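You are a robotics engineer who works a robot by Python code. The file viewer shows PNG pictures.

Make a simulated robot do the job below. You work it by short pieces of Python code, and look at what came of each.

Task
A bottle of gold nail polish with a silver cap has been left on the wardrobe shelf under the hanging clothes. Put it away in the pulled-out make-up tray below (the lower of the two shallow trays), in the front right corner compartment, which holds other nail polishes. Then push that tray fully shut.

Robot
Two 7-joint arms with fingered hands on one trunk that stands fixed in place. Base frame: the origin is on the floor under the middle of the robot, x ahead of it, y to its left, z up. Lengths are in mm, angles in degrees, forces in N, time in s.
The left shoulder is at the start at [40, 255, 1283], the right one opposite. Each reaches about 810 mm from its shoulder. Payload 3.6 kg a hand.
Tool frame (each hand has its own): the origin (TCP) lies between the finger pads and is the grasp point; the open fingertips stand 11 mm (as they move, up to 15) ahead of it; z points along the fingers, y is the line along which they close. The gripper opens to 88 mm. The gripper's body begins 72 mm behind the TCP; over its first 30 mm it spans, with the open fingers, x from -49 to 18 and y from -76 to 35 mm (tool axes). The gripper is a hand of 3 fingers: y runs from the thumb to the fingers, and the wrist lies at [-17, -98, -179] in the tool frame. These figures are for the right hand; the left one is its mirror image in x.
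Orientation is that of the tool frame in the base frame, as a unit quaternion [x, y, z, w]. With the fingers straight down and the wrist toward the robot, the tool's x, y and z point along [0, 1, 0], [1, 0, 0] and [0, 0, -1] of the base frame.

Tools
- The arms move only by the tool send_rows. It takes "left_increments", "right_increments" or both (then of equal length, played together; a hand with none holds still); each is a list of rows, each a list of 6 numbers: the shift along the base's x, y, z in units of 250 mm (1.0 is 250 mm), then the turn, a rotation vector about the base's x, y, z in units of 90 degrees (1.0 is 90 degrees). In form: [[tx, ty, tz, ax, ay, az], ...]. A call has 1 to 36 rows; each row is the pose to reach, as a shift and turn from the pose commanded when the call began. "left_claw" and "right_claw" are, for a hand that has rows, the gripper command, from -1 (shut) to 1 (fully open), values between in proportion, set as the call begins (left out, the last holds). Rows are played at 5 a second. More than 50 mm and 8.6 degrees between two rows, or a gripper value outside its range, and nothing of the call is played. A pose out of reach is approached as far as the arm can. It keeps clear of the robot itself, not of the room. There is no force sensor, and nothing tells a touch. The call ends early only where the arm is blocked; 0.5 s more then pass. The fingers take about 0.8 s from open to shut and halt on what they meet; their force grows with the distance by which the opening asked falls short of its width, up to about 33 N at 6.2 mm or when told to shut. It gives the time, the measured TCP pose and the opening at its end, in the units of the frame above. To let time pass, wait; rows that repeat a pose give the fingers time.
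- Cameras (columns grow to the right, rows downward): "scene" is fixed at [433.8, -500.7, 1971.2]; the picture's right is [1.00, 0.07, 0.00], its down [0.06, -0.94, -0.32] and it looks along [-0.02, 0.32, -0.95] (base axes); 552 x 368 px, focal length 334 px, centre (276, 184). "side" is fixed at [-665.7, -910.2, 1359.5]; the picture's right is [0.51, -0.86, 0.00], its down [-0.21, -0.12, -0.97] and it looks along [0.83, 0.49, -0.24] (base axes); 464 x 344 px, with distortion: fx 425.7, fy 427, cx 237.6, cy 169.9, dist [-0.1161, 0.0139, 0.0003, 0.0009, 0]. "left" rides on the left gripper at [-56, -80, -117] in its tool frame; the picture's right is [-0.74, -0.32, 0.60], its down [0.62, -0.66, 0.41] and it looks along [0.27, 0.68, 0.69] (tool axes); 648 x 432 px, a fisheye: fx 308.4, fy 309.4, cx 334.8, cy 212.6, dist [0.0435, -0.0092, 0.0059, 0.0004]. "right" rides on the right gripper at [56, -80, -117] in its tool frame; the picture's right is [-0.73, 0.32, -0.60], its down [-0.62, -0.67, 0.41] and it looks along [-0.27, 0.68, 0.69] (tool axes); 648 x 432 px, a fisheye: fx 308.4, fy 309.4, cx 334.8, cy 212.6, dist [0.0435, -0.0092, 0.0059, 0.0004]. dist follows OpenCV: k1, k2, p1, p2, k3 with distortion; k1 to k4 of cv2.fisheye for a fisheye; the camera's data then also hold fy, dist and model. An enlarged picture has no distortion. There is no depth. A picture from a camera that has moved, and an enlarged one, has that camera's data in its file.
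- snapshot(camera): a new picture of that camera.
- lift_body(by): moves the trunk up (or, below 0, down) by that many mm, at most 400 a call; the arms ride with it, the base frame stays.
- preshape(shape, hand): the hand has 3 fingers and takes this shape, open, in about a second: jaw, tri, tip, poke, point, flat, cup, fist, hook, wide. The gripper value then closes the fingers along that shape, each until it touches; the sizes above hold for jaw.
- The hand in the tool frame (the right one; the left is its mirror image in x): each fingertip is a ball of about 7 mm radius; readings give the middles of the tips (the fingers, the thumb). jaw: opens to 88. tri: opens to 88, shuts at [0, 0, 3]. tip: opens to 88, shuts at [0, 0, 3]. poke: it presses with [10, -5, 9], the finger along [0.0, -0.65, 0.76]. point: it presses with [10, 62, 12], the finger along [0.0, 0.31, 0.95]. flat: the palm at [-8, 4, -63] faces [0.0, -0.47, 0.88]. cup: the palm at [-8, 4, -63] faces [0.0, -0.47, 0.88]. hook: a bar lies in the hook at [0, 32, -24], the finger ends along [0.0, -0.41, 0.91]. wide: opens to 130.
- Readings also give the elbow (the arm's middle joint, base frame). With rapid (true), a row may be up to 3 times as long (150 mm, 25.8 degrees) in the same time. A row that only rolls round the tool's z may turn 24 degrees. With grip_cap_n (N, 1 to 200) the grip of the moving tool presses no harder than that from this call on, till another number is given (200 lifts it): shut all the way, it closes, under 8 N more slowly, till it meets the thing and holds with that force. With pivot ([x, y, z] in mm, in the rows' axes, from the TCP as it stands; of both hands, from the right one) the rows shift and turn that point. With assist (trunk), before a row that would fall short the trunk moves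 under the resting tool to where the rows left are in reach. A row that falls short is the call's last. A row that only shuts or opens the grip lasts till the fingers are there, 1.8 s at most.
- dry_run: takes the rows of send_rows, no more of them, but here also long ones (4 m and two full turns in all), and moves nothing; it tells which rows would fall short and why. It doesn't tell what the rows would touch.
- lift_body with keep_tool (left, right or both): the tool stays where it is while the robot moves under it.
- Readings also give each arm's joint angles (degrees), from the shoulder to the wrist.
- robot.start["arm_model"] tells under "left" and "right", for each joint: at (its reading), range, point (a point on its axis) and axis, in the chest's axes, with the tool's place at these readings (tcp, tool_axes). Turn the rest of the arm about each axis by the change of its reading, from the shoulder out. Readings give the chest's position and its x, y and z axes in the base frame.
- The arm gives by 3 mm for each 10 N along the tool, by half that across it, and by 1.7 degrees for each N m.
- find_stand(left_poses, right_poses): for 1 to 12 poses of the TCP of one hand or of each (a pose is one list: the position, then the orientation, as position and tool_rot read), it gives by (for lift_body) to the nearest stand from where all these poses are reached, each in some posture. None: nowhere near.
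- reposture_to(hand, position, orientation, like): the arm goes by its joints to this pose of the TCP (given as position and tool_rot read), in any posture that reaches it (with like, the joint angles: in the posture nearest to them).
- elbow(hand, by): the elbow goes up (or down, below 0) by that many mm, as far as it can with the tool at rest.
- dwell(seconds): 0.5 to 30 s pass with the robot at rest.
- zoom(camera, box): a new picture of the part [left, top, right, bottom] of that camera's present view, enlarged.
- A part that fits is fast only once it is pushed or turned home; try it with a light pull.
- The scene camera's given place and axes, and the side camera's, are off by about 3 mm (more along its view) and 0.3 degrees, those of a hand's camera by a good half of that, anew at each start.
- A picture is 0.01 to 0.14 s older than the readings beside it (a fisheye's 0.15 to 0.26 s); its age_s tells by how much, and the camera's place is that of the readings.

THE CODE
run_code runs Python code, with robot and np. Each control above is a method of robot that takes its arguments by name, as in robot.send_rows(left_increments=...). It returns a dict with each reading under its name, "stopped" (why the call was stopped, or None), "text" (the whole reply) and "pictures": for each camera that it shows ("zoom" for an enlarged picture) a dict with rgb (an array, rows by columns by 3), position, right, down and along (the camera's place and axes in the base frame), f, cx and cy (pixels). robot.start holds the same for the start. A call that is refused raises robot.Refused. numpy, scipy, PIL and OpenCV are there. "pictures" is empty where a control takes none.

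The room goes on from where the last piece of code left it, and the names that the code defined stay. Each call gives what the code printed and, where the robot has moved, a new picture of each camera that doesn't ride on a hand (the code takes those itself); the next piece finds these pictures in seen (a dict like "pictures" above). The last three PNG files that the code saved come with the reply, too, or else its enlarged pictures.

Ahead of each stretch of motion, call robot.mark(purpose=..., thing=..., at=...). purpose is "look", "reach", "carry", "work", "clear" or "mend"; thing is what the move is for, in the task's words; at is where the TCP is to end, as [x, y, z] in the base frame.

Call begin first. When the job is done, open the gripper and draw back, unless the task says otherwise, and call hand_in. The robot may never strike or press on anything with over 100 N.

Request:
begin()

```text
The code runs in /workdir/runs/start0.
time_s: 0.0
left_position: [411.0, -57.1, 1245.6]
left_tool_rot: [0.707, 0.707, 0.0, -0.001]
left_gripper_width: 87.8
left_shape: jaw
left_fingertips: [[-9.6, 51.0, 2.7], [10.1, 51.2, 3.4], [-0.4, -50.7, 0.9]]
left_joint angles: [102.4, 1.7, -72.1, 102.0, 64.8, -110.5, 91.3]
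left_elbow: [347.4, 235.5, 1345.0]
right_position: [310.3, -433.6, 1340.3]
right_tool_rot: [0.707, 0.708, 0.0, -0.001]
right_gripper_width: 87.7
right_shape: jaw
right_fingertips: [[9.8, 51.2, 3.2], [-10.1, 51.1, 3.2], [-0.3, -51.3, -0.1]]
right_joint angles: [54.6, 101.6, -4.6, 120.2, 104.9, -93.1, 28.7]
right_elbow: [11.9, -561.7, 1344.1]
trunk travel left (down, up): [-425.0, 332.0]
chest position: [21.8, -1.0, 1283.3]
chest axes: [[0.9986, -0.0001, -0.0531], [0.0002, 1.0, 0.0015], [0.0531, -0.0015, 0.9986]]
at 0 s; pictures: scene, side
```

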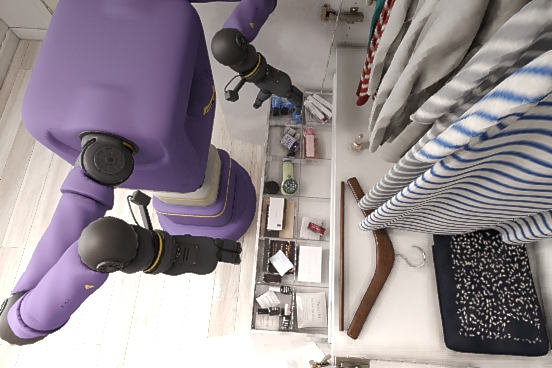

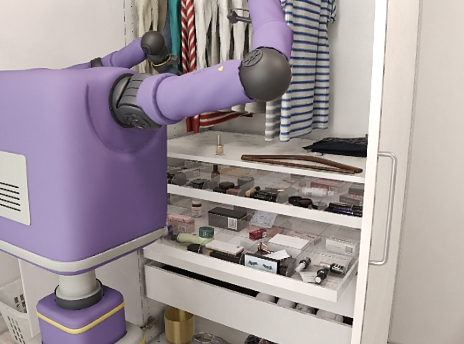

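```python
import numpy as np, json
from PIL import Image
print(robot.start.keys())
for k,v in robot.start.items():
    if k!='pictures' and k!='text': print(k, v)
for c,p in robot.start['pictures'].items():
    print(c,{k:(v if k!='rgb' else v.shape) for k,v in p.items()})
z1=robot.zoom(camera='scene',box=[230,70,410,190])
z2=robot.zoom(camera='scene',box=[220,240,400,360])
z3=robot.zoom(camera='side',box=[140,120,380,300])
for z in (z1,z2,z3):
    print({k:(v if k!='rgb' else v.shape) for k,v in z['pictures']['zoom'].items()})
```

```text
dict_keys(['stopped', 'text', 'time_s', 'left_position', 'left_tool_rot', 'left_gripper_width', 'left_shape', 'left_fingertips', 'left_joint angles', 'left_elbow', 'right_position', 'right_tool_rot', 'right_gripper_width', 'right_shape', 'right_fingertips', 'right_joint angles', 'right_elbow', 'trunk travel left (down, up)', 'chest position', 'chest axes', 'pictures', 'arm_model'])
stopped None
time_s 0.0
left_position [411.0, -57.1, 1245.6]
left_tool_rot [0.707, 0.707, 0.0, -0.001]
left_gripper_width 87.8
left_shape jaw
left_fingertips [[-9.6, 51.0, 2.7], [10.1, 51.2, 3.4], [-0.4, -50.7, 0.9]]
left_joint angles [102.4, 1.7, -72.1, 102.0, 64.8, -110.5, 91.3]
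left_elbow [347.4, 235.5, 1345.0]
right_position [310.3, -433.6, 1340.3]
right_tool_rot [0.707, 0.708, 0.0, -0.001]
right_gripper_width 87.7
right_shape jaw
right_fingertips [[9.8, 51.2, 3.2], [-10.1, 51.1, 3.2], [-0.3, -51.3, -0.1]]
right_joint angles [54.6, 101.6, -4.6, 120.2, 104.9, -93.1, 28.7]
right_elbow [11.9, -561.7, 1344.1]
trunk travel left (down, up) [-425.0, 332.0]
chest position [21.8, -1.0, 1283.3]
chest axes [[0.9986, -0.0001, -0.0531], [0.0002, 1.0, 0.0015], [0.0531, -0.0015, 0.9986]]
arm_model {'left': {'at': [102.38, 1.67, -72.1, 101.98, 64.78, -110.46, 91.27], 'range': [[-66.0, 170.0], [-23.0, 147.0], [-147.0, 147.0], [2.0, 144.0], [-164.0, 164.0], [-115.0, 115.0], [-172.0, 172.0]], 'point': [[17.1, 188.5, 0.5], [17.1, 256.5, 0.4], [108.5, 259.3, 20.6], [320.5, 238.0, 76.8], [325.8, 146.8, 108.4], [278.6, -36.6, 158.6], [314.1, -36.6, 116.5]], 'axis': [[-0.0001, -1.0, 0.0015], [-0.2165, 0.0014, 0.9763], [-0.9759, -0.0295, -0.2163], [0.2147, -0.3086, -0.9266], [0.2411, 0.9361, -0.2559], [-0.7647, 0.0209, -0.6441], [-0.6442, 0.0016, 0.7649]], 'slides': [False, False, False, False, False, False, False], 'tcp': [386.0, -53.7, -14.8], 'tool_axes': [[0.0, 1.0, -0.002], [0.9985, 0.0001, 0.0542], [0.0542, -0.002, -0.9985]]}, 'right': {'at': [54.56, 101.63, -4.58, 120.22, 104.89, -93.06, 28.66], 'range': [[-66.0, 170.0], [-23.0, 147.0], [-147.0, 147.0], [2.0, 144.0], [-164.0, 164.0], [-115.0, 115.0], [-172.0, 172.0]], 'point': [[17.1, -184.7, 1.0], [17.1, -252.7, 1.1], [1.7, -344.4, 12.1], [-15.6, -558.7, 60.3], [48.3, -539.4, 130.3], [172.8, -445.4, 248.6], [208.2, -445.5, 206.6]], 'axis': [[-0.0001, -1.0, 0.0015], [-0.578, -0.0012, -0.816], [-0.1646, -0.9793, 0.118], [-0.7505, 0.202, 0.6292], [0.6359, 0.4799, 0.6045], [0.3666, -0.877, 0.3105], [0.6442, -0.0015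, -0.7649]], 'slides': [False, False, False, False, False, False, False], 'tcp': [280.2, -429.0, 75.2], 'tool_axes': [[0.0003, 1.0, -0.0018], [0.9985, -0.0002, 0.0542], [0.0542, -0.0018, -0.9985]]}}
scene {'position': array([ 433.8, -500.7, 1971.2]), 'right': array([0.9977, 0.0677, 0.    ]), 'down': array([ 0.064 , -0.944 , -0.3237]), 'along': array([-0.0219,  0.323 , -0.9461]), 'f': 334.1, 'cx': 276.0, 'cy': 184.0, 'age_s': 0.088, 'rgb': (368, 552, 3)}
right {'position': array([ 229.2, -376.4, 1458.6]), 'right': array([ 0.3187, -0.7356,  0.5977]), 'down': array([-0.6668, -0.6222, -0.4103]), 'along': array([ 0.6737, -0.2678, -0.6888]), 'f': 308.4, 'cx': 334.8, 'cy': 212.6, 'fy': 309.4, 'dist': array([ 0.0435, -0.0092,  0.0059,  0.0004]), 'model': 'fisheye', 'age_s': 0.196, 'rgb': (432, 648, 3)}
left {'position': array([ 328.8, -114.3, 1361.8]), 'right': array([-0.3205, -0.733 , -0.6   ]), 'down': array([-0.666 ,  0.6248, -0.4076]), 'along': array([ 0.6736,  0.2689, -0.6884]), 'f': 308.4, 'cx': 334.8, 'cy': 212.6, 'fy': 309.4, 'dist': array([ 0.0435, -0.0092,  0.0059,  0.0004]), 'model': 'fisheye', 'age_s': 0.231, 'rgb': (432, 648, 3)}
side {'position': array([-665.7, -910.2, 1359.5]), 'right': array([ 0.5101, -0.8601,  0.    ]), 'down': array([-0.2084, -0.1236, -0.9702]), 'along': array([ 0.8345,  0.4949, -0.2423]), 'f': 425.7, 'cx': 237.6, 'cy': 169.9, 'fy': 427.0, 'dist': array([-0.1161,  0.0139,  0.0003,  0.0009,  0.    ]), 'model': 'radial', 'age_s': 0.049, 'rgb': (344, 464, 3)}
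{'position': array([ 433.8, -500.7, 1971.2]), 'right': array([0.9977, 0.0677, 0.    ]), 'down': array([ 0.064 , -0.944 , -0.3237]), 'along': array([-0.0219,  0.323 , -0.9461]), 'f': 1024.5, 'cx': 141.1, 'cy': 349.6, 'age_s': 0.088, 'rgb': (368, 552, 3)}
{'position': array([ 433.8, -500.7, 1971.2]), 'right': array([0.9977, 0.0677, 0.    ]), 'down': array([ 0.064 , -0.944 , -0.3237]), 'along': array([-0.0219,  0.323 , -0.9461]), 'f': 1024.5, 'cx': 171.7, 'cy': -171.7, 'age_s': 0.088, 'rgb': (368, 552, 3)}
{'position': array([-665.7, -910.2, 1359.5]), 'right': array([ 0.5101, -0.8601,  0.    ]), 'down': array([-0.2084, -0.1236, -0.9702]), 'along': array([ 0.8345,  0.4949, -0.2423]), 'f': 805.9, 'cx': 188.0, 'cy': 96.0, 'age_s': 0.049, 'rgb': (348, 464, 3)}
at 0 s; pictures: 002_zoom.png, 003_zoom.png, 004_zoom.png
```

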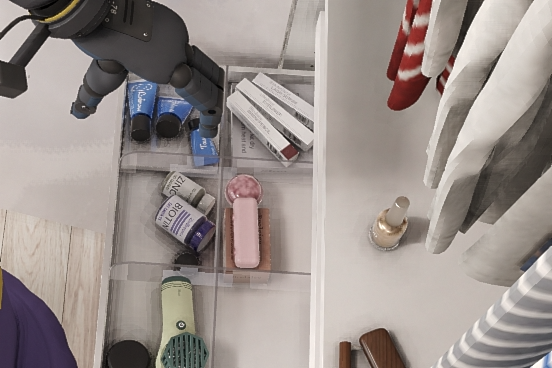

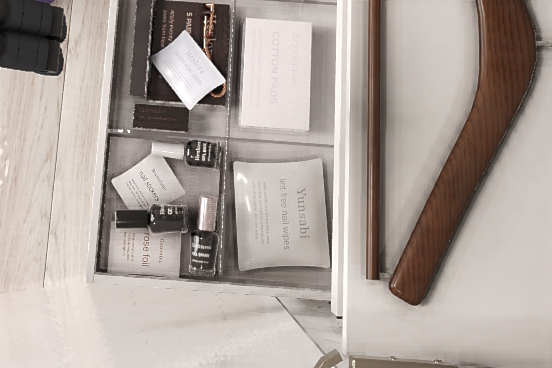

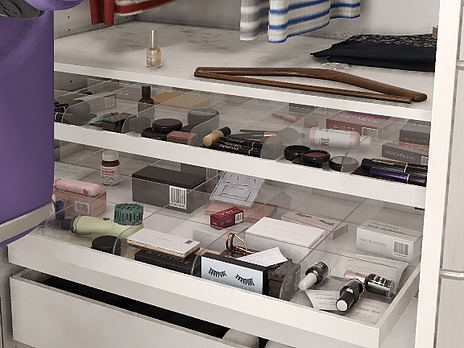

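```python
import cv2
def save(p,name,scale=1):
    im=Image.fromarray(np.asarray(p['rgb']).astype(np.uint8))
    if scale!=1: im=im.resize((int(im.width*scale),int(im.height*scale)),Image.LANCZOS)
    im.save(name)
zb1=robot.zoom(camera='scene',box=[327,123,387,163])['pictures']['zoom']
zb2=robot.zoom(camera='side',box=[190,122,250,167])['pictures']['zoom']
save(zb1,'a.png',2);save(zb2,'b.png',2)
L0=robot.snapshot(camera='left')['pictures']['left']
R0=robot.snapshot(camera='right')['pictures']['right']
Image.fromarray(np.vstack([L0['rgb'],R0['rgb']])).resize((972,1296),Image.LANCZOS).save('c.png')
```

```text
at 0 s; pictures: a.png, b.png, c.png
```

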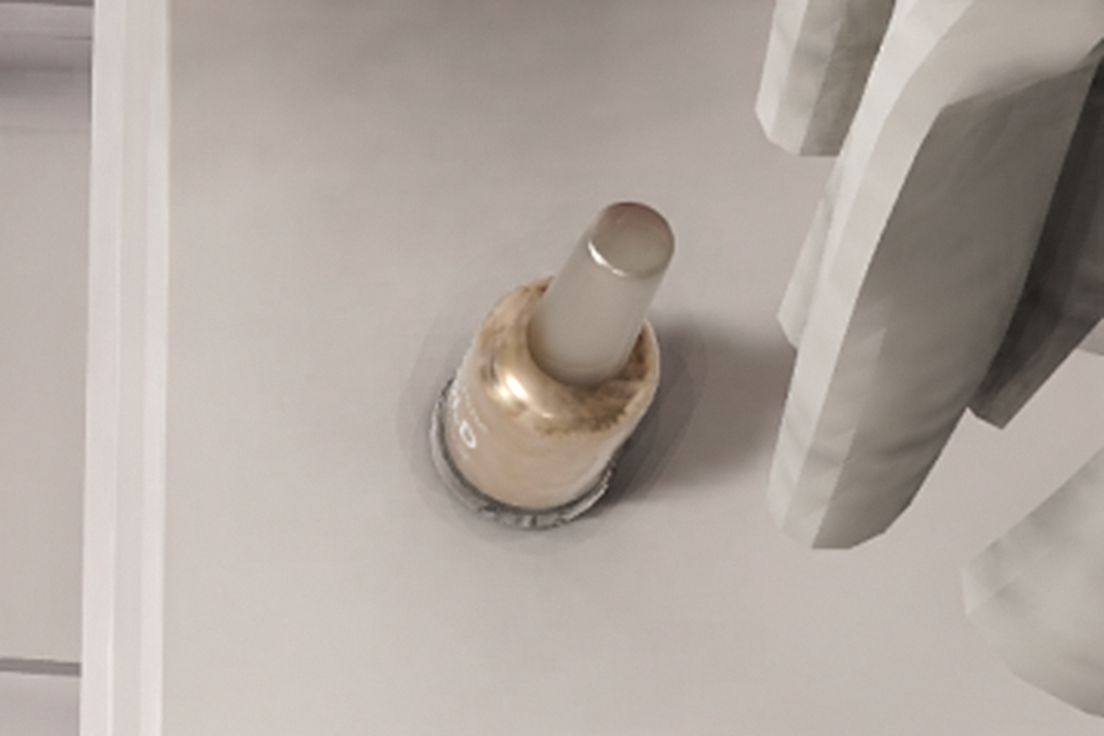

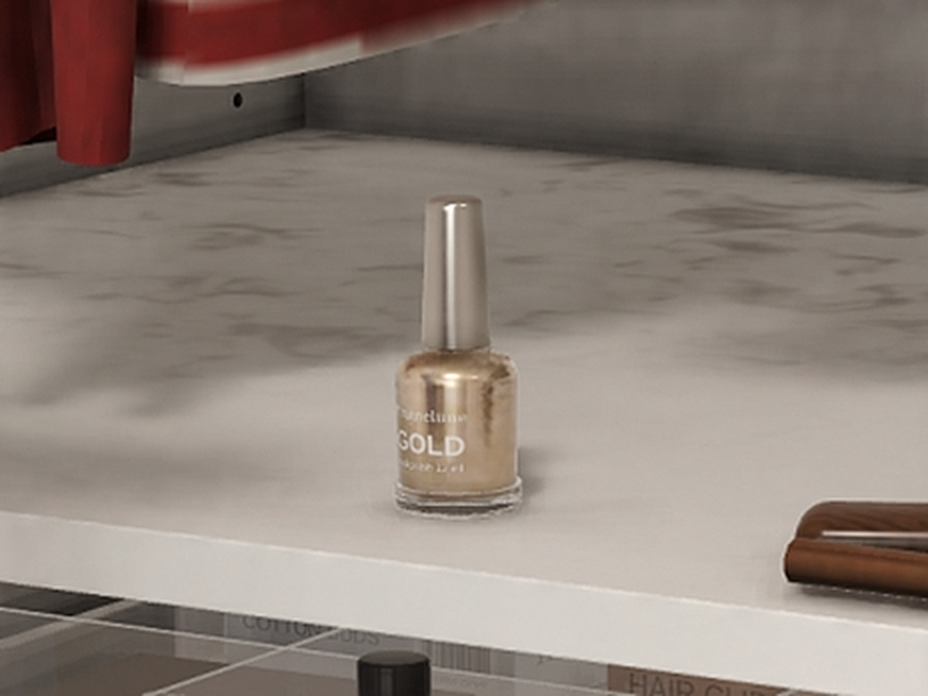

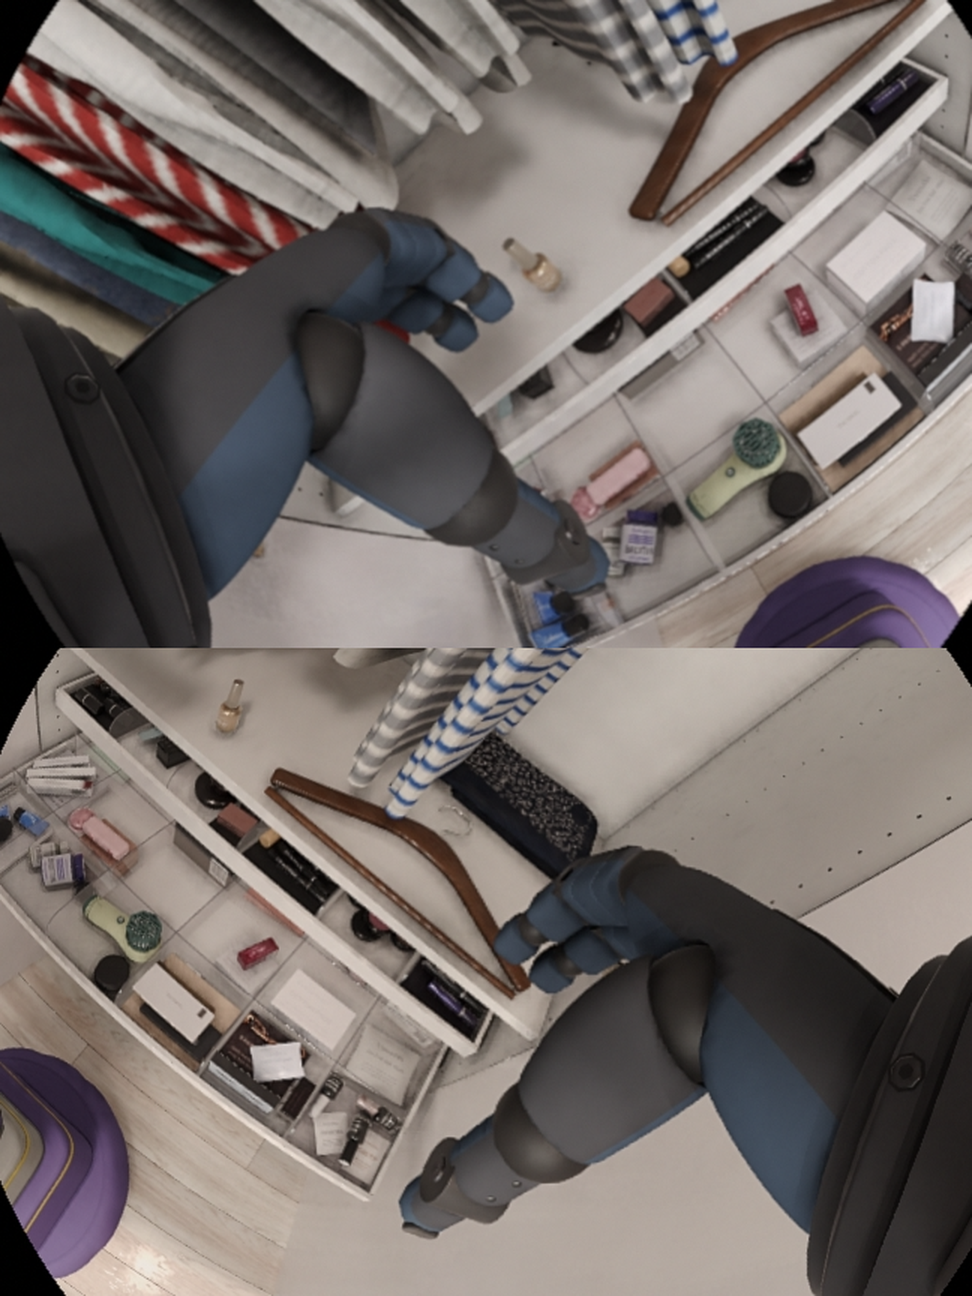

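```python
from scipy.spatial.transform import Rotation as Rot
def ray(p,u,v):
    f=p['f'];fy=p.get('fy',f)
    x=(u-p['cx'])/f;y=(v-p['cy'])/fy
    m=p.get('model',None)
    if m=='fisheye':
        k=p['dist'];td=np.hypot(x,y);t=td
        for i in range(20):
            t=t-(t*(1+k[0]*t**2+k[1]*t**4+k[2]*t**6+k[3]*t**8)-td)/(1+3*k[0]*t**2+5*k[1]*t**4+7*k[2]*t**6+9*k[3]*t**8)
        d=np.array([np.sin(t)*x/max(td,1e-9),np.sin(t)*y/max(td,1e-9),np.cos(t)])
    elif m=='radial':
        K=np.array([[f,0,p['cx']],[0,fy,p['cy']],[0,0,1]])
        q=cv2.undistortPoints(np.array([[[u,v]]],float),K,np.array(p['dist']))[0,0]
        d=np.array([q[0],q[1],1])
    else: d=np.array([x,y,1])
    D=d[0]*np.array(p['right'])+d[1]*np.array(p['down'])+d[2]*np.array(p['along'])
    return np.array(p['position'],float),D/np.linalg.norm(D)
def proj(p,X):
    X=np.array(X,float)-p['position']
    c=np.array([X@p['right'],X@p['down'],X@p['along']])
    f=p['f'];fy=p.get('fy',f);m=p.get('model',None)
    if m=='fisheye':
        k=p['dist'];r=np.hypot(c[0],c[1]);t=np.arctan2(r,c[2])
        td=t*(1+k[0]*t**2+k[1]*t**4+k[2]*t**6+k[3]*t**8)
        x,y=td*c[0]/r,td*c[1]/r
    elif m=='radial':
        k=p['dist'];x,y=c[0]/c[2],c[1]/c[2];r2=x*x+y*y
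        s=1+k[0]*r2+k[1]*r2*r2+k[4]*r2**3
        x,y=x*s+2*k[2]*x*y+k[3]*(r2+2*x*x),y*s+k[2]*(r2+2*y*y)+2*k[3]*x*y
    else: x,y=c[0]/c[2],c[1]/c[2]
    return np.array([p['cx']+f*x,p['cy']+fy*y])
def tri(obs):
    A=np.zeros((3,3));b=np.zeros(3);rs=[]
    for p,u,v in obs:
        o,d=ray(p,u,v);M=np.eye(3)-np.outer(d,d);A+=M;b+=M@o;rs.append((o,M))
    X=np.linalg.solve(A,b)
    return X.round(1),[round(float(np.linalg.norm(M@(X-o))),1) for o,M in rs]
def onplane(p,u,v,val,ax=2):
    o,d=ray(p,u,v);return (o+d*(val-o[ax])/d[ax]).round(1)
print('top',tri([(zb1,631/2,238/2),(zb2,453/2,201/2)]))
print('top4',tri([(zb1,631/2,238/2),(zb2,453/2,201/2),(L0,509/1.5,242/1.5),(R0,239/1.5,(682-648)/1.5)]))
print('base',tri([(zb1,527/2,435/2),(zb2,458/2,503/2)]))
print(zb1['f'],zb2['f'])
zc1=robot.zoom(camera='scene',box=[240,272,336,336])['pictures']['zoom']
zc2=robot.zoom(camera='side',box=[270,235,370,310])['pictures']['zoom']
zc3=robot.zoom(camera='right',box=[170,245,320,375])['pictures']['zoom']
save(zc1,'a.png',2);save(zc2,'b.png',2);save(zc3,'c.png',2)
```

```text
top (array([ 651.5,  -44.8, 1102.1]), [4.1, 4.1])
top4 (array([ 650.7,  -47.8, 1104.2]), [5.7, 3.5, 3.6, 3.0])
base (array([ 652.3,  -44. , 1027.3]), [4.8, 4.8])
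3073.6 3282.6
at 0 s; pictures: a.png, b.png, c.png
```

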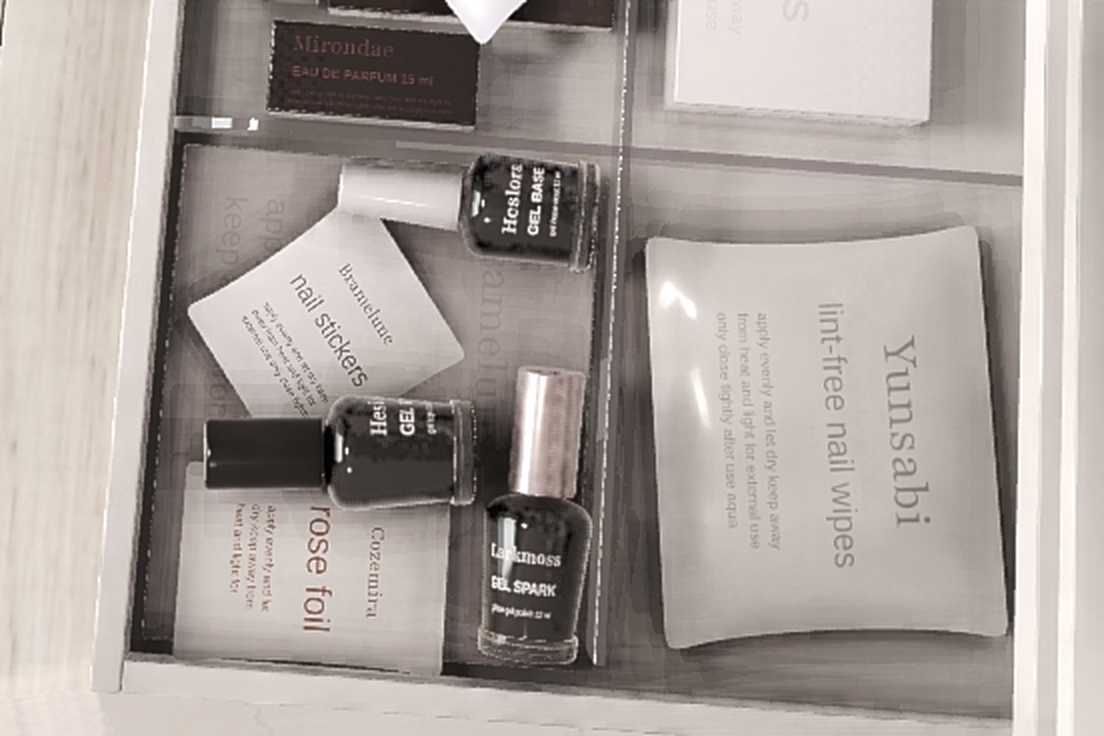

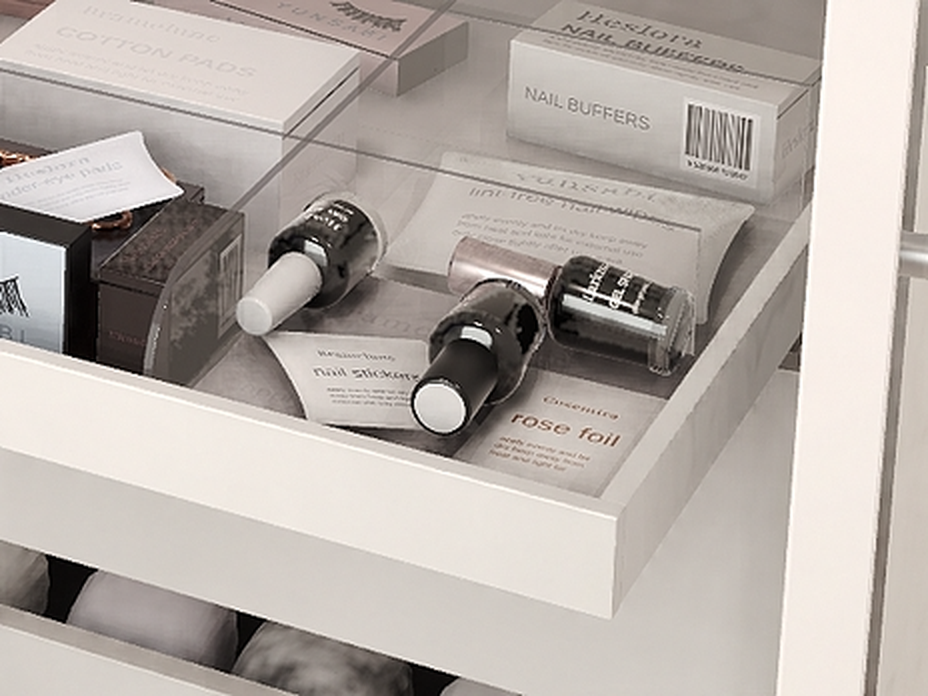

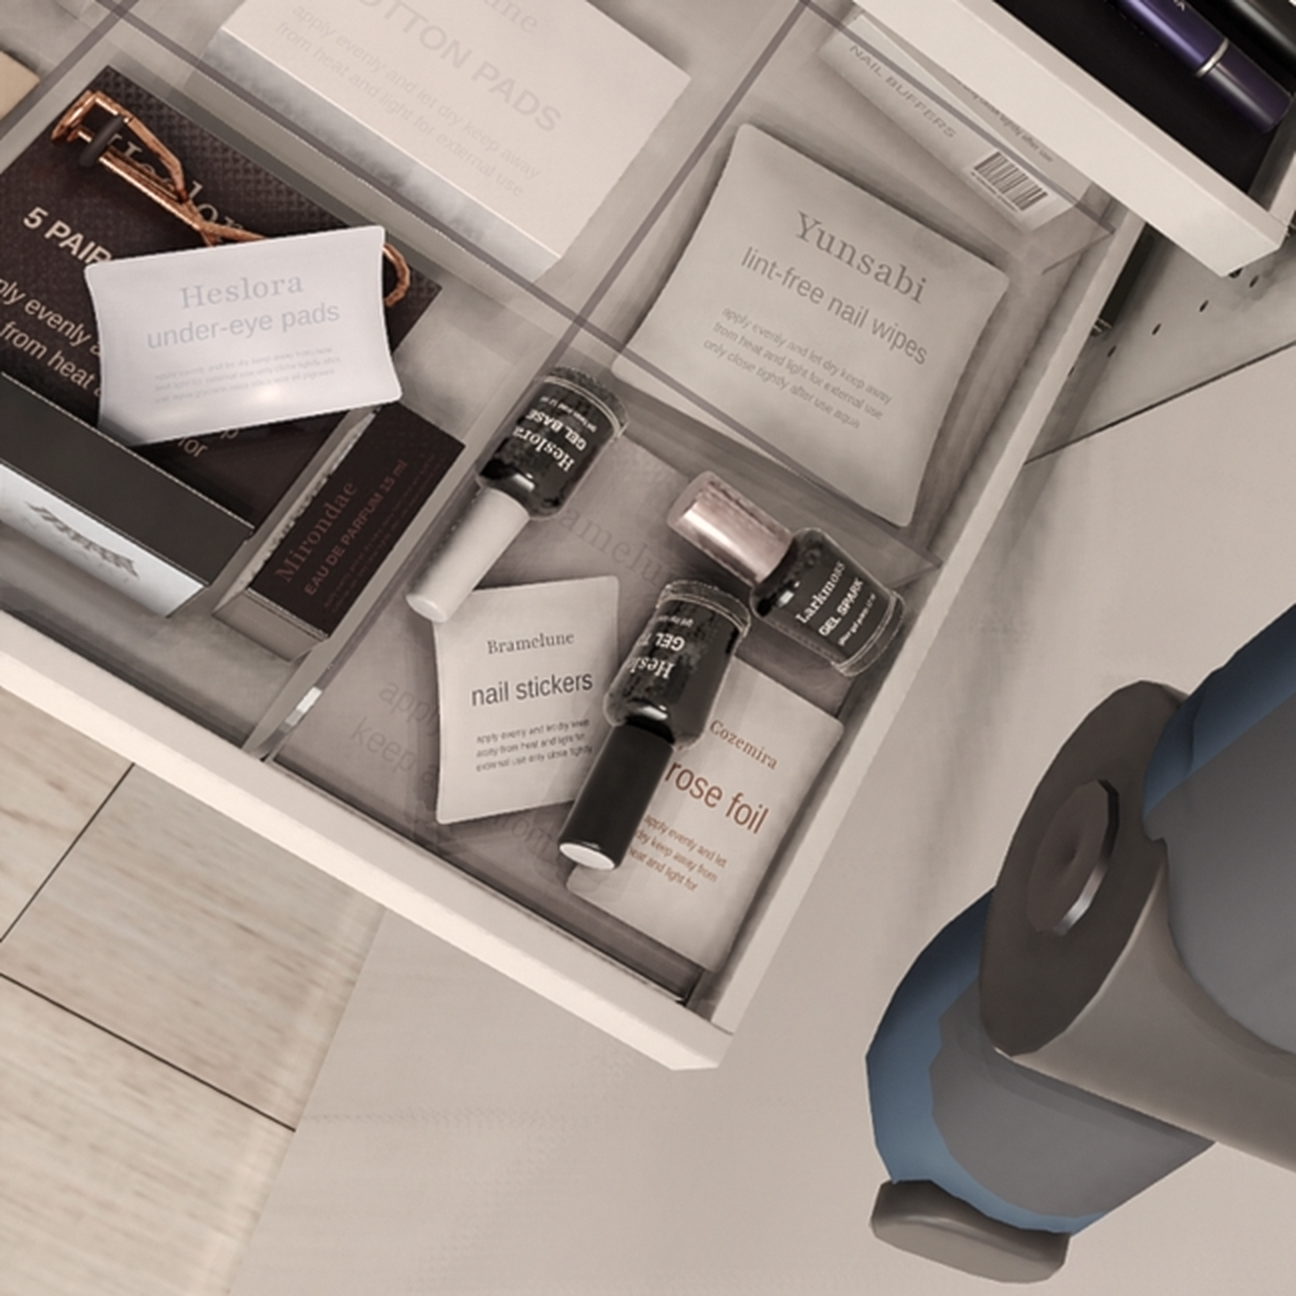

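```python
def T(*o): return tri([(p,u/2,v/2) for p,u,v in o])
print('tray FR top corner',T((zc1,92,690),(zc2,614,518),(zc3,718,1066)))
print('tray FR bottom corner',T((zc2,611,617),(zc3,672,1070)))
print('sticker far corner',T((zc1,464,357),(zc3,618,577)))
print('sticker near-left',T((zc1,188,310),(zc2,310,421),(zc3,438,823)))
print('black cap end',T((zc1,205,453),(zc2,440,407),(zc3,588,856)))
print('white cap end',T((zc1,340,190),(zc2,255,316),(zc3,427,607)))
print('pink cap end',T((zc1,552,368),(zc2,455,265),(zc3,688,497)))
print('wipes far right',T((zc1,1006,634),(zc2,753,206),(zc3,1008,274)))
print('wipes near right',T((zc1,668,648),(zc3,908,526)))
print('wipes near left',T((zc1,647,238),(zc3,614,368)))
print('wipes far left',T((zc1,975,227),(zc2,443,153),(zc3,741,124)))
print('rose far right',T((zc1,442,676),(zc3,843,716)))
print('divider cross',T((zc1,624,154),(zc2,303,138),(zc3,580,321)))
print('divider right end',T((zc1,599,664),(zc2,701,231),(zc3,940,565)))
zd1=robot.zoom(camera='side',box=[290,150,400,232])['pictures']['zoom']
zd2=robot.zoom(camera='right',box=[260,170,400,290])['pictures']['zoom']
zd3=robot.zoom(camera='side',box=[130,130,240,290])['pictures']['zoom']
save(zd1,'a.png',2);save(zd2,'b.png',2);save(zd3,'c.png',2)
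```

```text
tray FR top corner (array([ 351.8, -616.6,  765.6]), [5.5, 3.2, 3.4])
tray FR bottom corner (array([ 355.2, -619.1,  729.6]), [0.8, 0.8])
sticker far corner (array([ 449.2, -515.1,  776.9]), [0.5, 0.5])
sticker near-left (array([ 370.2, -511.8,  759.5]), [5.7, 3.7, 3.0])
black cap end (array([ 379.4, -551. ,  771.1]), [6.0, 3.8, 3.3])
white cap end (array([ 413.6, -474.4,  767.1]), [5.7, 3.9, 3.3])
pink cap end (array([ 479. , -520.6,  769.4]), [5.7, 3.3, 3.7])
wipes far right (array([ 617. , -584.1,  749.5]), [5.1, 3.5, 3.9])
wipes near right (array([ 512.9, -589.5,  772.3]), [0.1, 0.1])
wipes near left (array([ 501. , -478.7,  776.3]), [0.8, 0.8])
wipes far left (array([ 604.9, -471.4,  748.3]), [4.8, 3.1, 3.1])
rose far right (array([ 449.4, -599.8,  776.9]), [1.3, 1.3])
divider cross (array([ 495.7, -458.8,  794.8]), [4.6, 2.5, 3.6])
divider right end (array([ 495.9, -597.6,  793.8]), [5.5, 3.9, 3.3])
at 0 s; pictures: a.png, b.png, c.png
```

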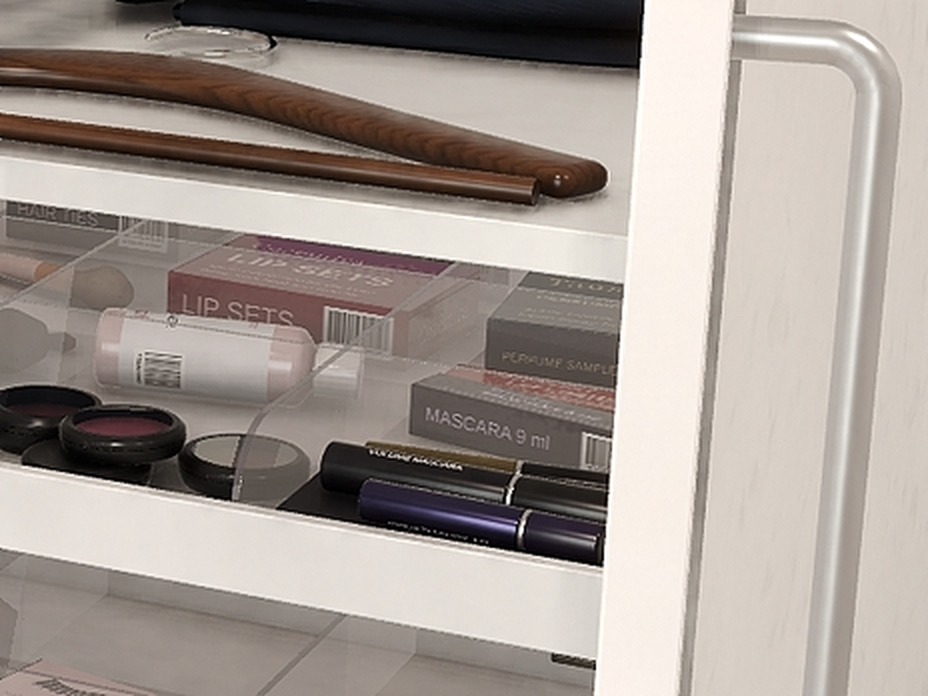

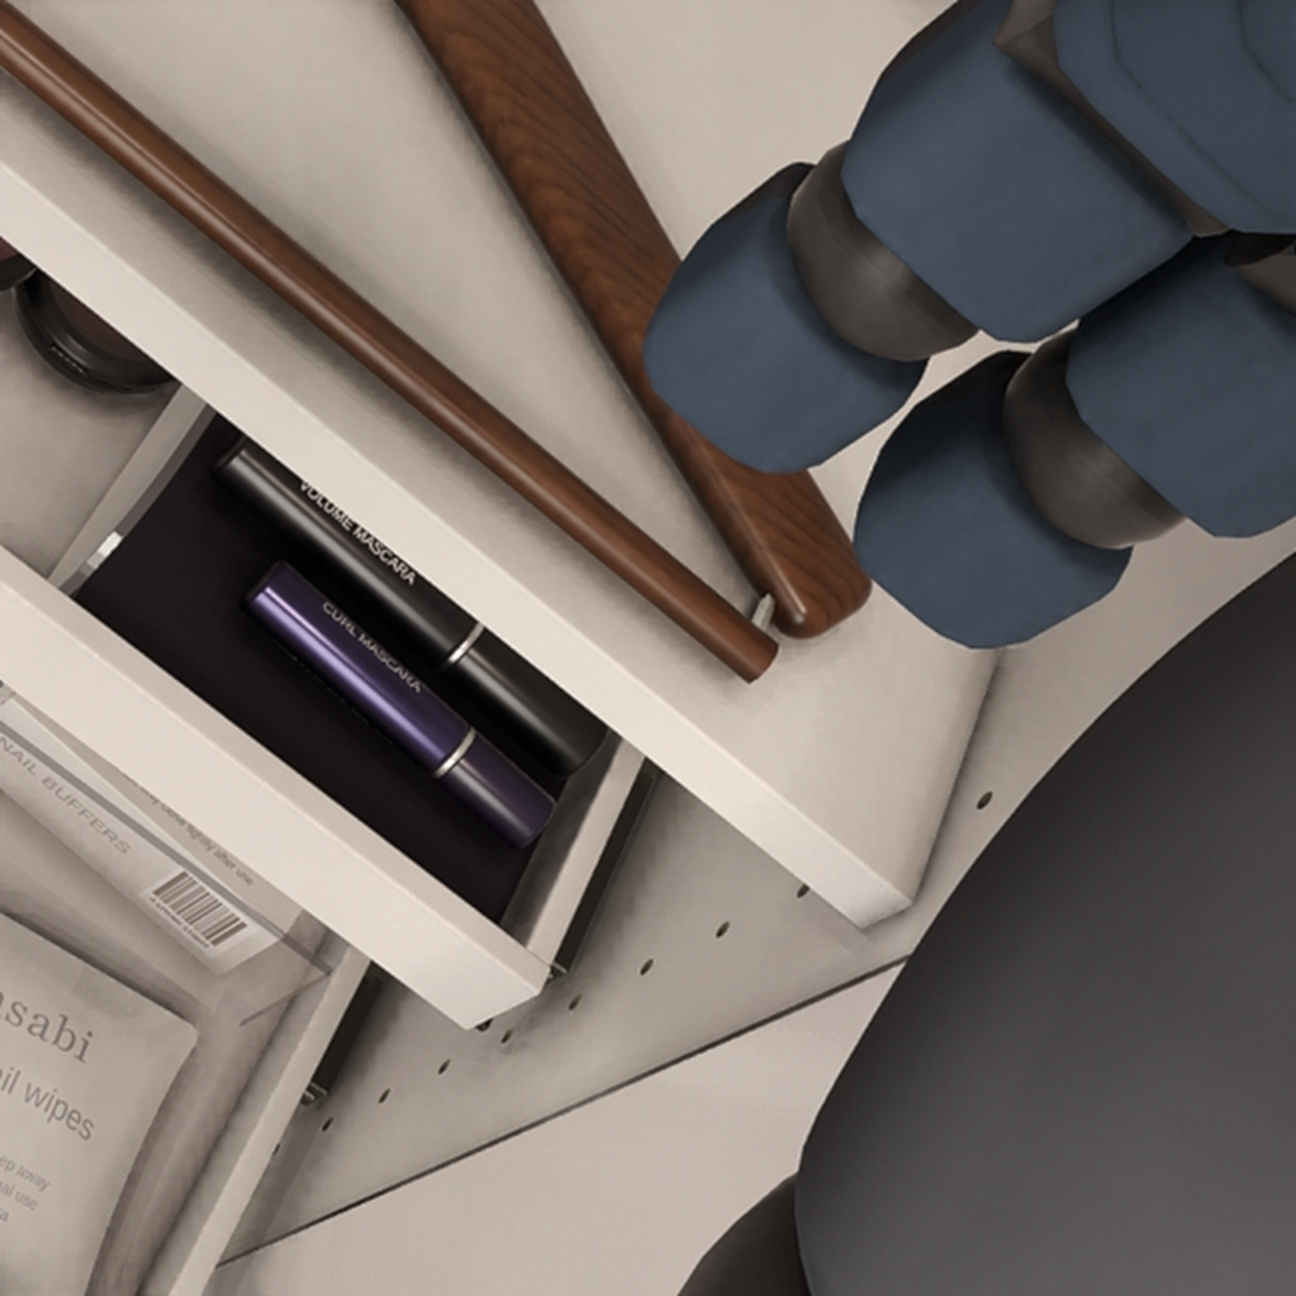

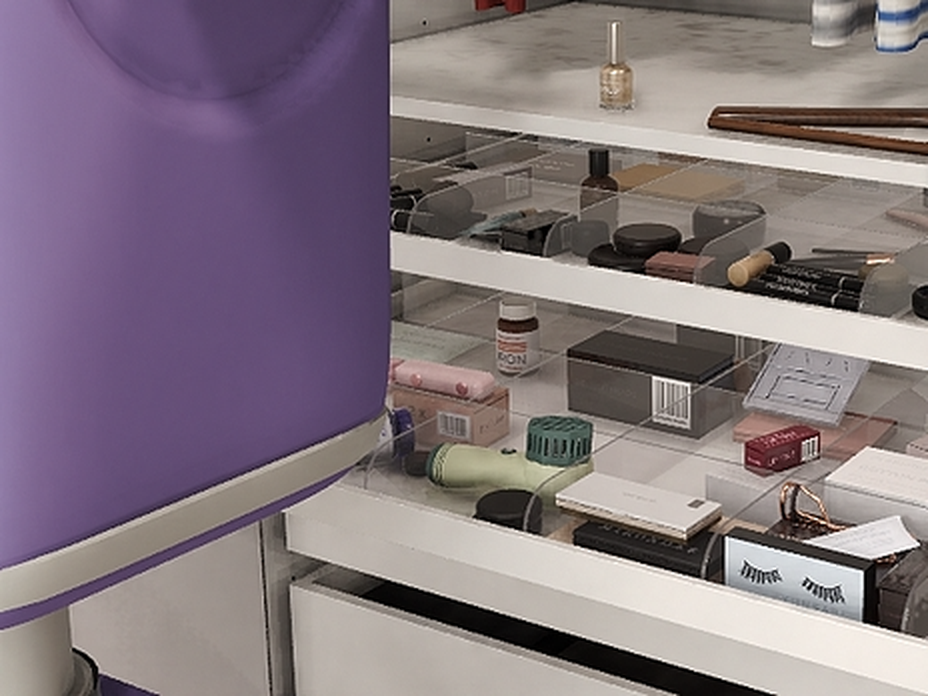

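```python
ze1=robot.zoom(camera='left',box=[310,130,400,220])['pictures']['zoom']
ze2=robot.zoom(camera='right',box=[110,5,200,105])['pictures']['zoom']
ze3=robot.zoom(camera='left',box=[500,120,648,280])['pictures']['zoom']
save(ze1,'a.png',1.5);save(ze2,'b.png',1.5);save(ze3,'c.png',2)
for z in (ze1,ze2,ze3): print(z['rgb'].shape,z['f'])
```

```text
(648, 648, 3) 2151.9
(648, 648, 3) 1126.1
(648, 648, 3) 673.7
at 0 s; pictures: a.png, b.png, c.png
```

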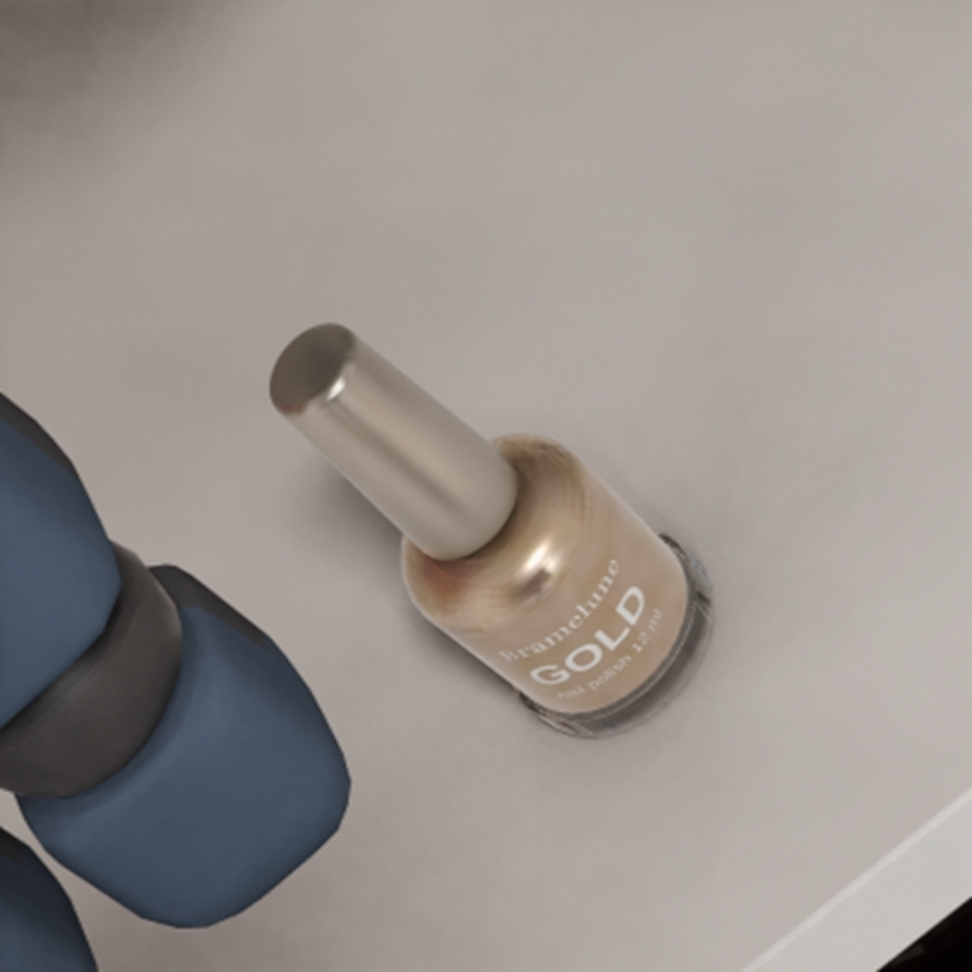

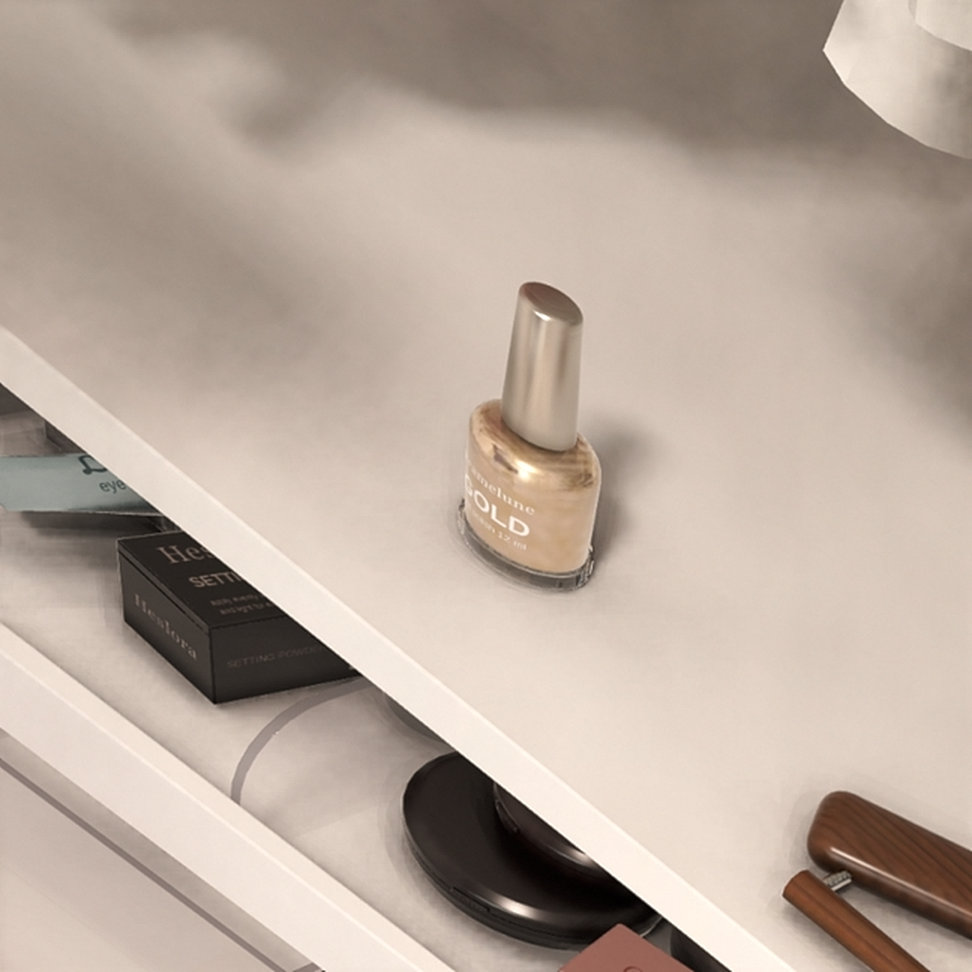

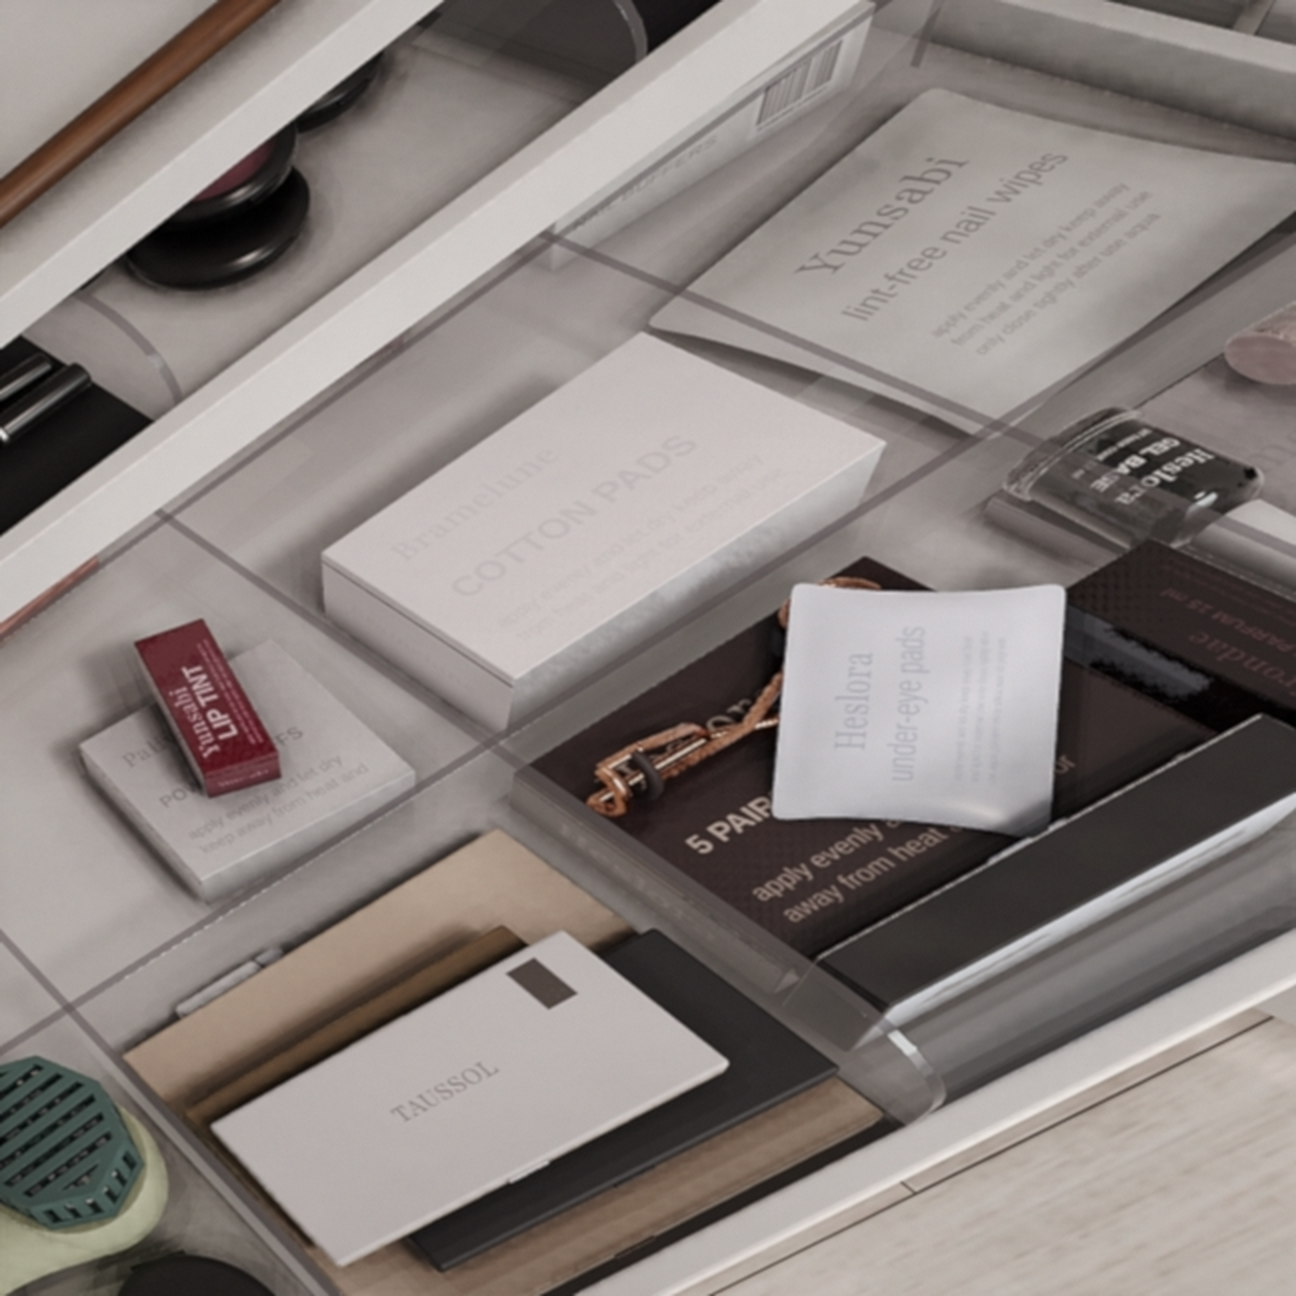

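```python
from scipy.optimize import least_squares
Z1=z1['pictures']['zoom'];Z2=z2['pictures']['zoom'];Z3=z3['pictures']['zoom']
for p,c,s in [(Z1,'scene',1),(Z2,'scene',1),(Z3,'side',1),(zb1,'scene',2),(zb2,'side',2),(zc1,'scene',2),(zc2,'side',2),(zc3,'R0',2),(zd1,'side',2),(zd2,'R0',2),(zd3,'side',2),(ze1,'L0',1.5),(ze2,'R0',1.5),(ze3,'L0',2),(L0,'L0',1.5),(R0,'R0',1.5)]:
    p['cam']=c;p['s']=s
PTS={
'top':[(zb1,631,238),(zb2,453,201),(ze1,314,367),(ze2,551,302)],
'D':[(zb1,468,433),(zb2,455,446),(ze1,628,604),(ze2,519,528)],
'wfr':[(zc1,1006,634),(zc2,753,206),(zc3,1008,274),(ze3,936,88)],
'wfl':[(zc1,975,227),(zc2,443,153),(zc3,741,124),(ze3,648,325)],
'cross':[(zc1,624,154),(zc2,303,138),(zc3,580,321),(ze3,993,427)],
'cnr':[(zc1,665,103),(zc2,283,123),(zc3,558,257),(ze3,886,441)],
'cfr':[(zc1,932,119),(zc2,360,54),(zc3,691,76),(ze3,645,333)],
'eye':[(zc1,483,44),(zc2,184,194),(zc3,401,400),(ze3,1064,586)],
'hbr':[(Z2,373,279),(zd1,535,191),(zd2,765,666)],
'FR':[(zc1,92,690),(zc2,614,518),(zc3,718,1066)],
'FRb':[(zc2,611,617),(zc3,672,1070)],
'stn':[(zc1,188,310),(zc2,310,421),(zc3,438,823)],
'blackcap':[(zc1,205,453),(zc2,440,407),(zc3,588,856)],
'divR':[(zc1,599,664),(zc2,701,231),(zc3,940,565)],
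}
cams=['scene','side','L0','R0'];sig={'scene':(3,.3),'side':(3,.3),'L0':(2,.2),'R0':(2,.2)}
CORR={c:np.zeros(6) for c in cams}
def corrected(p,c=None):
    if c is None: c=CORR.get(p.get('cam'),np.zeros(6))
    q=dict(p);Rm=Rot.from_rotvec(np.radians(c[3:])).as_matrix()
    q['position']=np.array(p['position'])+c[:3]
    for k in('right','down','along'): q[k]=Rm@np.array(p[k])
    return q
names=list(PTS)
X0=np.array([tri([(p,u/p['s'],v/p['s']) for p,u,v in PTS[n]])[0] for n in names])
def res(x):
    C={c:x[6*i:6*i+6] for i,c in enumerate(cams)};X=x[24:].reshape(-1,3);r=[]
    for c in cams: r+=list(C[c][:3]/sig[c][0])+list(C[c][3:]/sig[c][1])
    for n,P in zip(names,X):
        for p,u,v in PTS[n]:
            q=corrected(p,C[p['cam']]);o,d=ray(q,u/p['s'],v/p['s'])
            r+=list(np.cross(d,P-o)/0.6)
    return np.array(r)
sol=least_squares(res,np.r_[np.zeros(24),X0.ravel()],loss='soft_l1')
for i,c in enumerate(cams): CORR[c]=sol.x[6*i:6*i+6];print(c,CORR[c].round(2))
def T(*o): return tri([(corrected(p),u/p['s'],v/p['s']) for p,u,v in o])
def P(p,u,v,val,ax=2): return onplane(corrected(p),u/p['s'],v/p['s'],val,ax)
for n in names: print(n,T(*PTS[n]))
print('base',T((zb1,527,435),(zb2,458,503),(ze1,613,637),(ze2,527,543)))
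```

```text
scene [ 1.09 -1.97 -3.03 -0.19 -0.12  0.12]
side [-1.38  0.75  0.18  0.1  -0.08 -0.  ]
L0 [ 0.62 -0.2   2.44 -0.02 -0.1   0.2 ]
R0 [-0.5   0.64 -0.72 -0.13  0.14 -0.05]
top (array([ 649.9,  -48.9, 1105. ]), [0.1, 0.2, 0.3, 0.2])
D (array([ 637.4,  -56.2, 1047.3]), [0.2, 0.4, 0.4, 0.3])
wfr (array([ 616.5, -585.6,  751.3]), [0.4, 0.2, 1.0, 0.5])
wfl (array([ 604.6, -473. ,  750. ]), [0.4, 0.5, 0.4, 0.2])
cross (array([ 495.9, -460.3,  796. ]), [1.1, 1.3, 0.7, 0.7])
cnr (array([ 509. , -445.4,  793.4]), [2.1, 0.6, 1.0, 1.3])
cfr (array([ 585.2, -445.4,  791.4]), [0.7, 0.3, 0.5, 1.0])
eye (array([ 452.5, -433. ,  786. ]), [0.5, 0.2, 0.4, 0.1])
hbr (array([ 609.8, -573. , 1037.7]), [0.2, 0.2, 0.3])
FR (array([ 352.3, -618.1,  766.8]), [0.2, 0.4, 0.4])
FRb (array([ 351.7, -618.3,  733.8]), [0.5, 0.5])
stn (array([ 370.5, -513.5,  760.9]), [0.1, 0.1, 0.1])
blackcap (array([ 379.7, -552.6,  772.4]), [0.4, 0.2, 0.2])
divR (array([ 496.1, -599.1,  795. ]), [0.4, 0.5, 0.2])
base (array([ 651. ,  -48.1, 1030.3]), [0.6, 0.3, 0.2, 0.3])
at 0 s; pictures: none, as the robot has not moved
```

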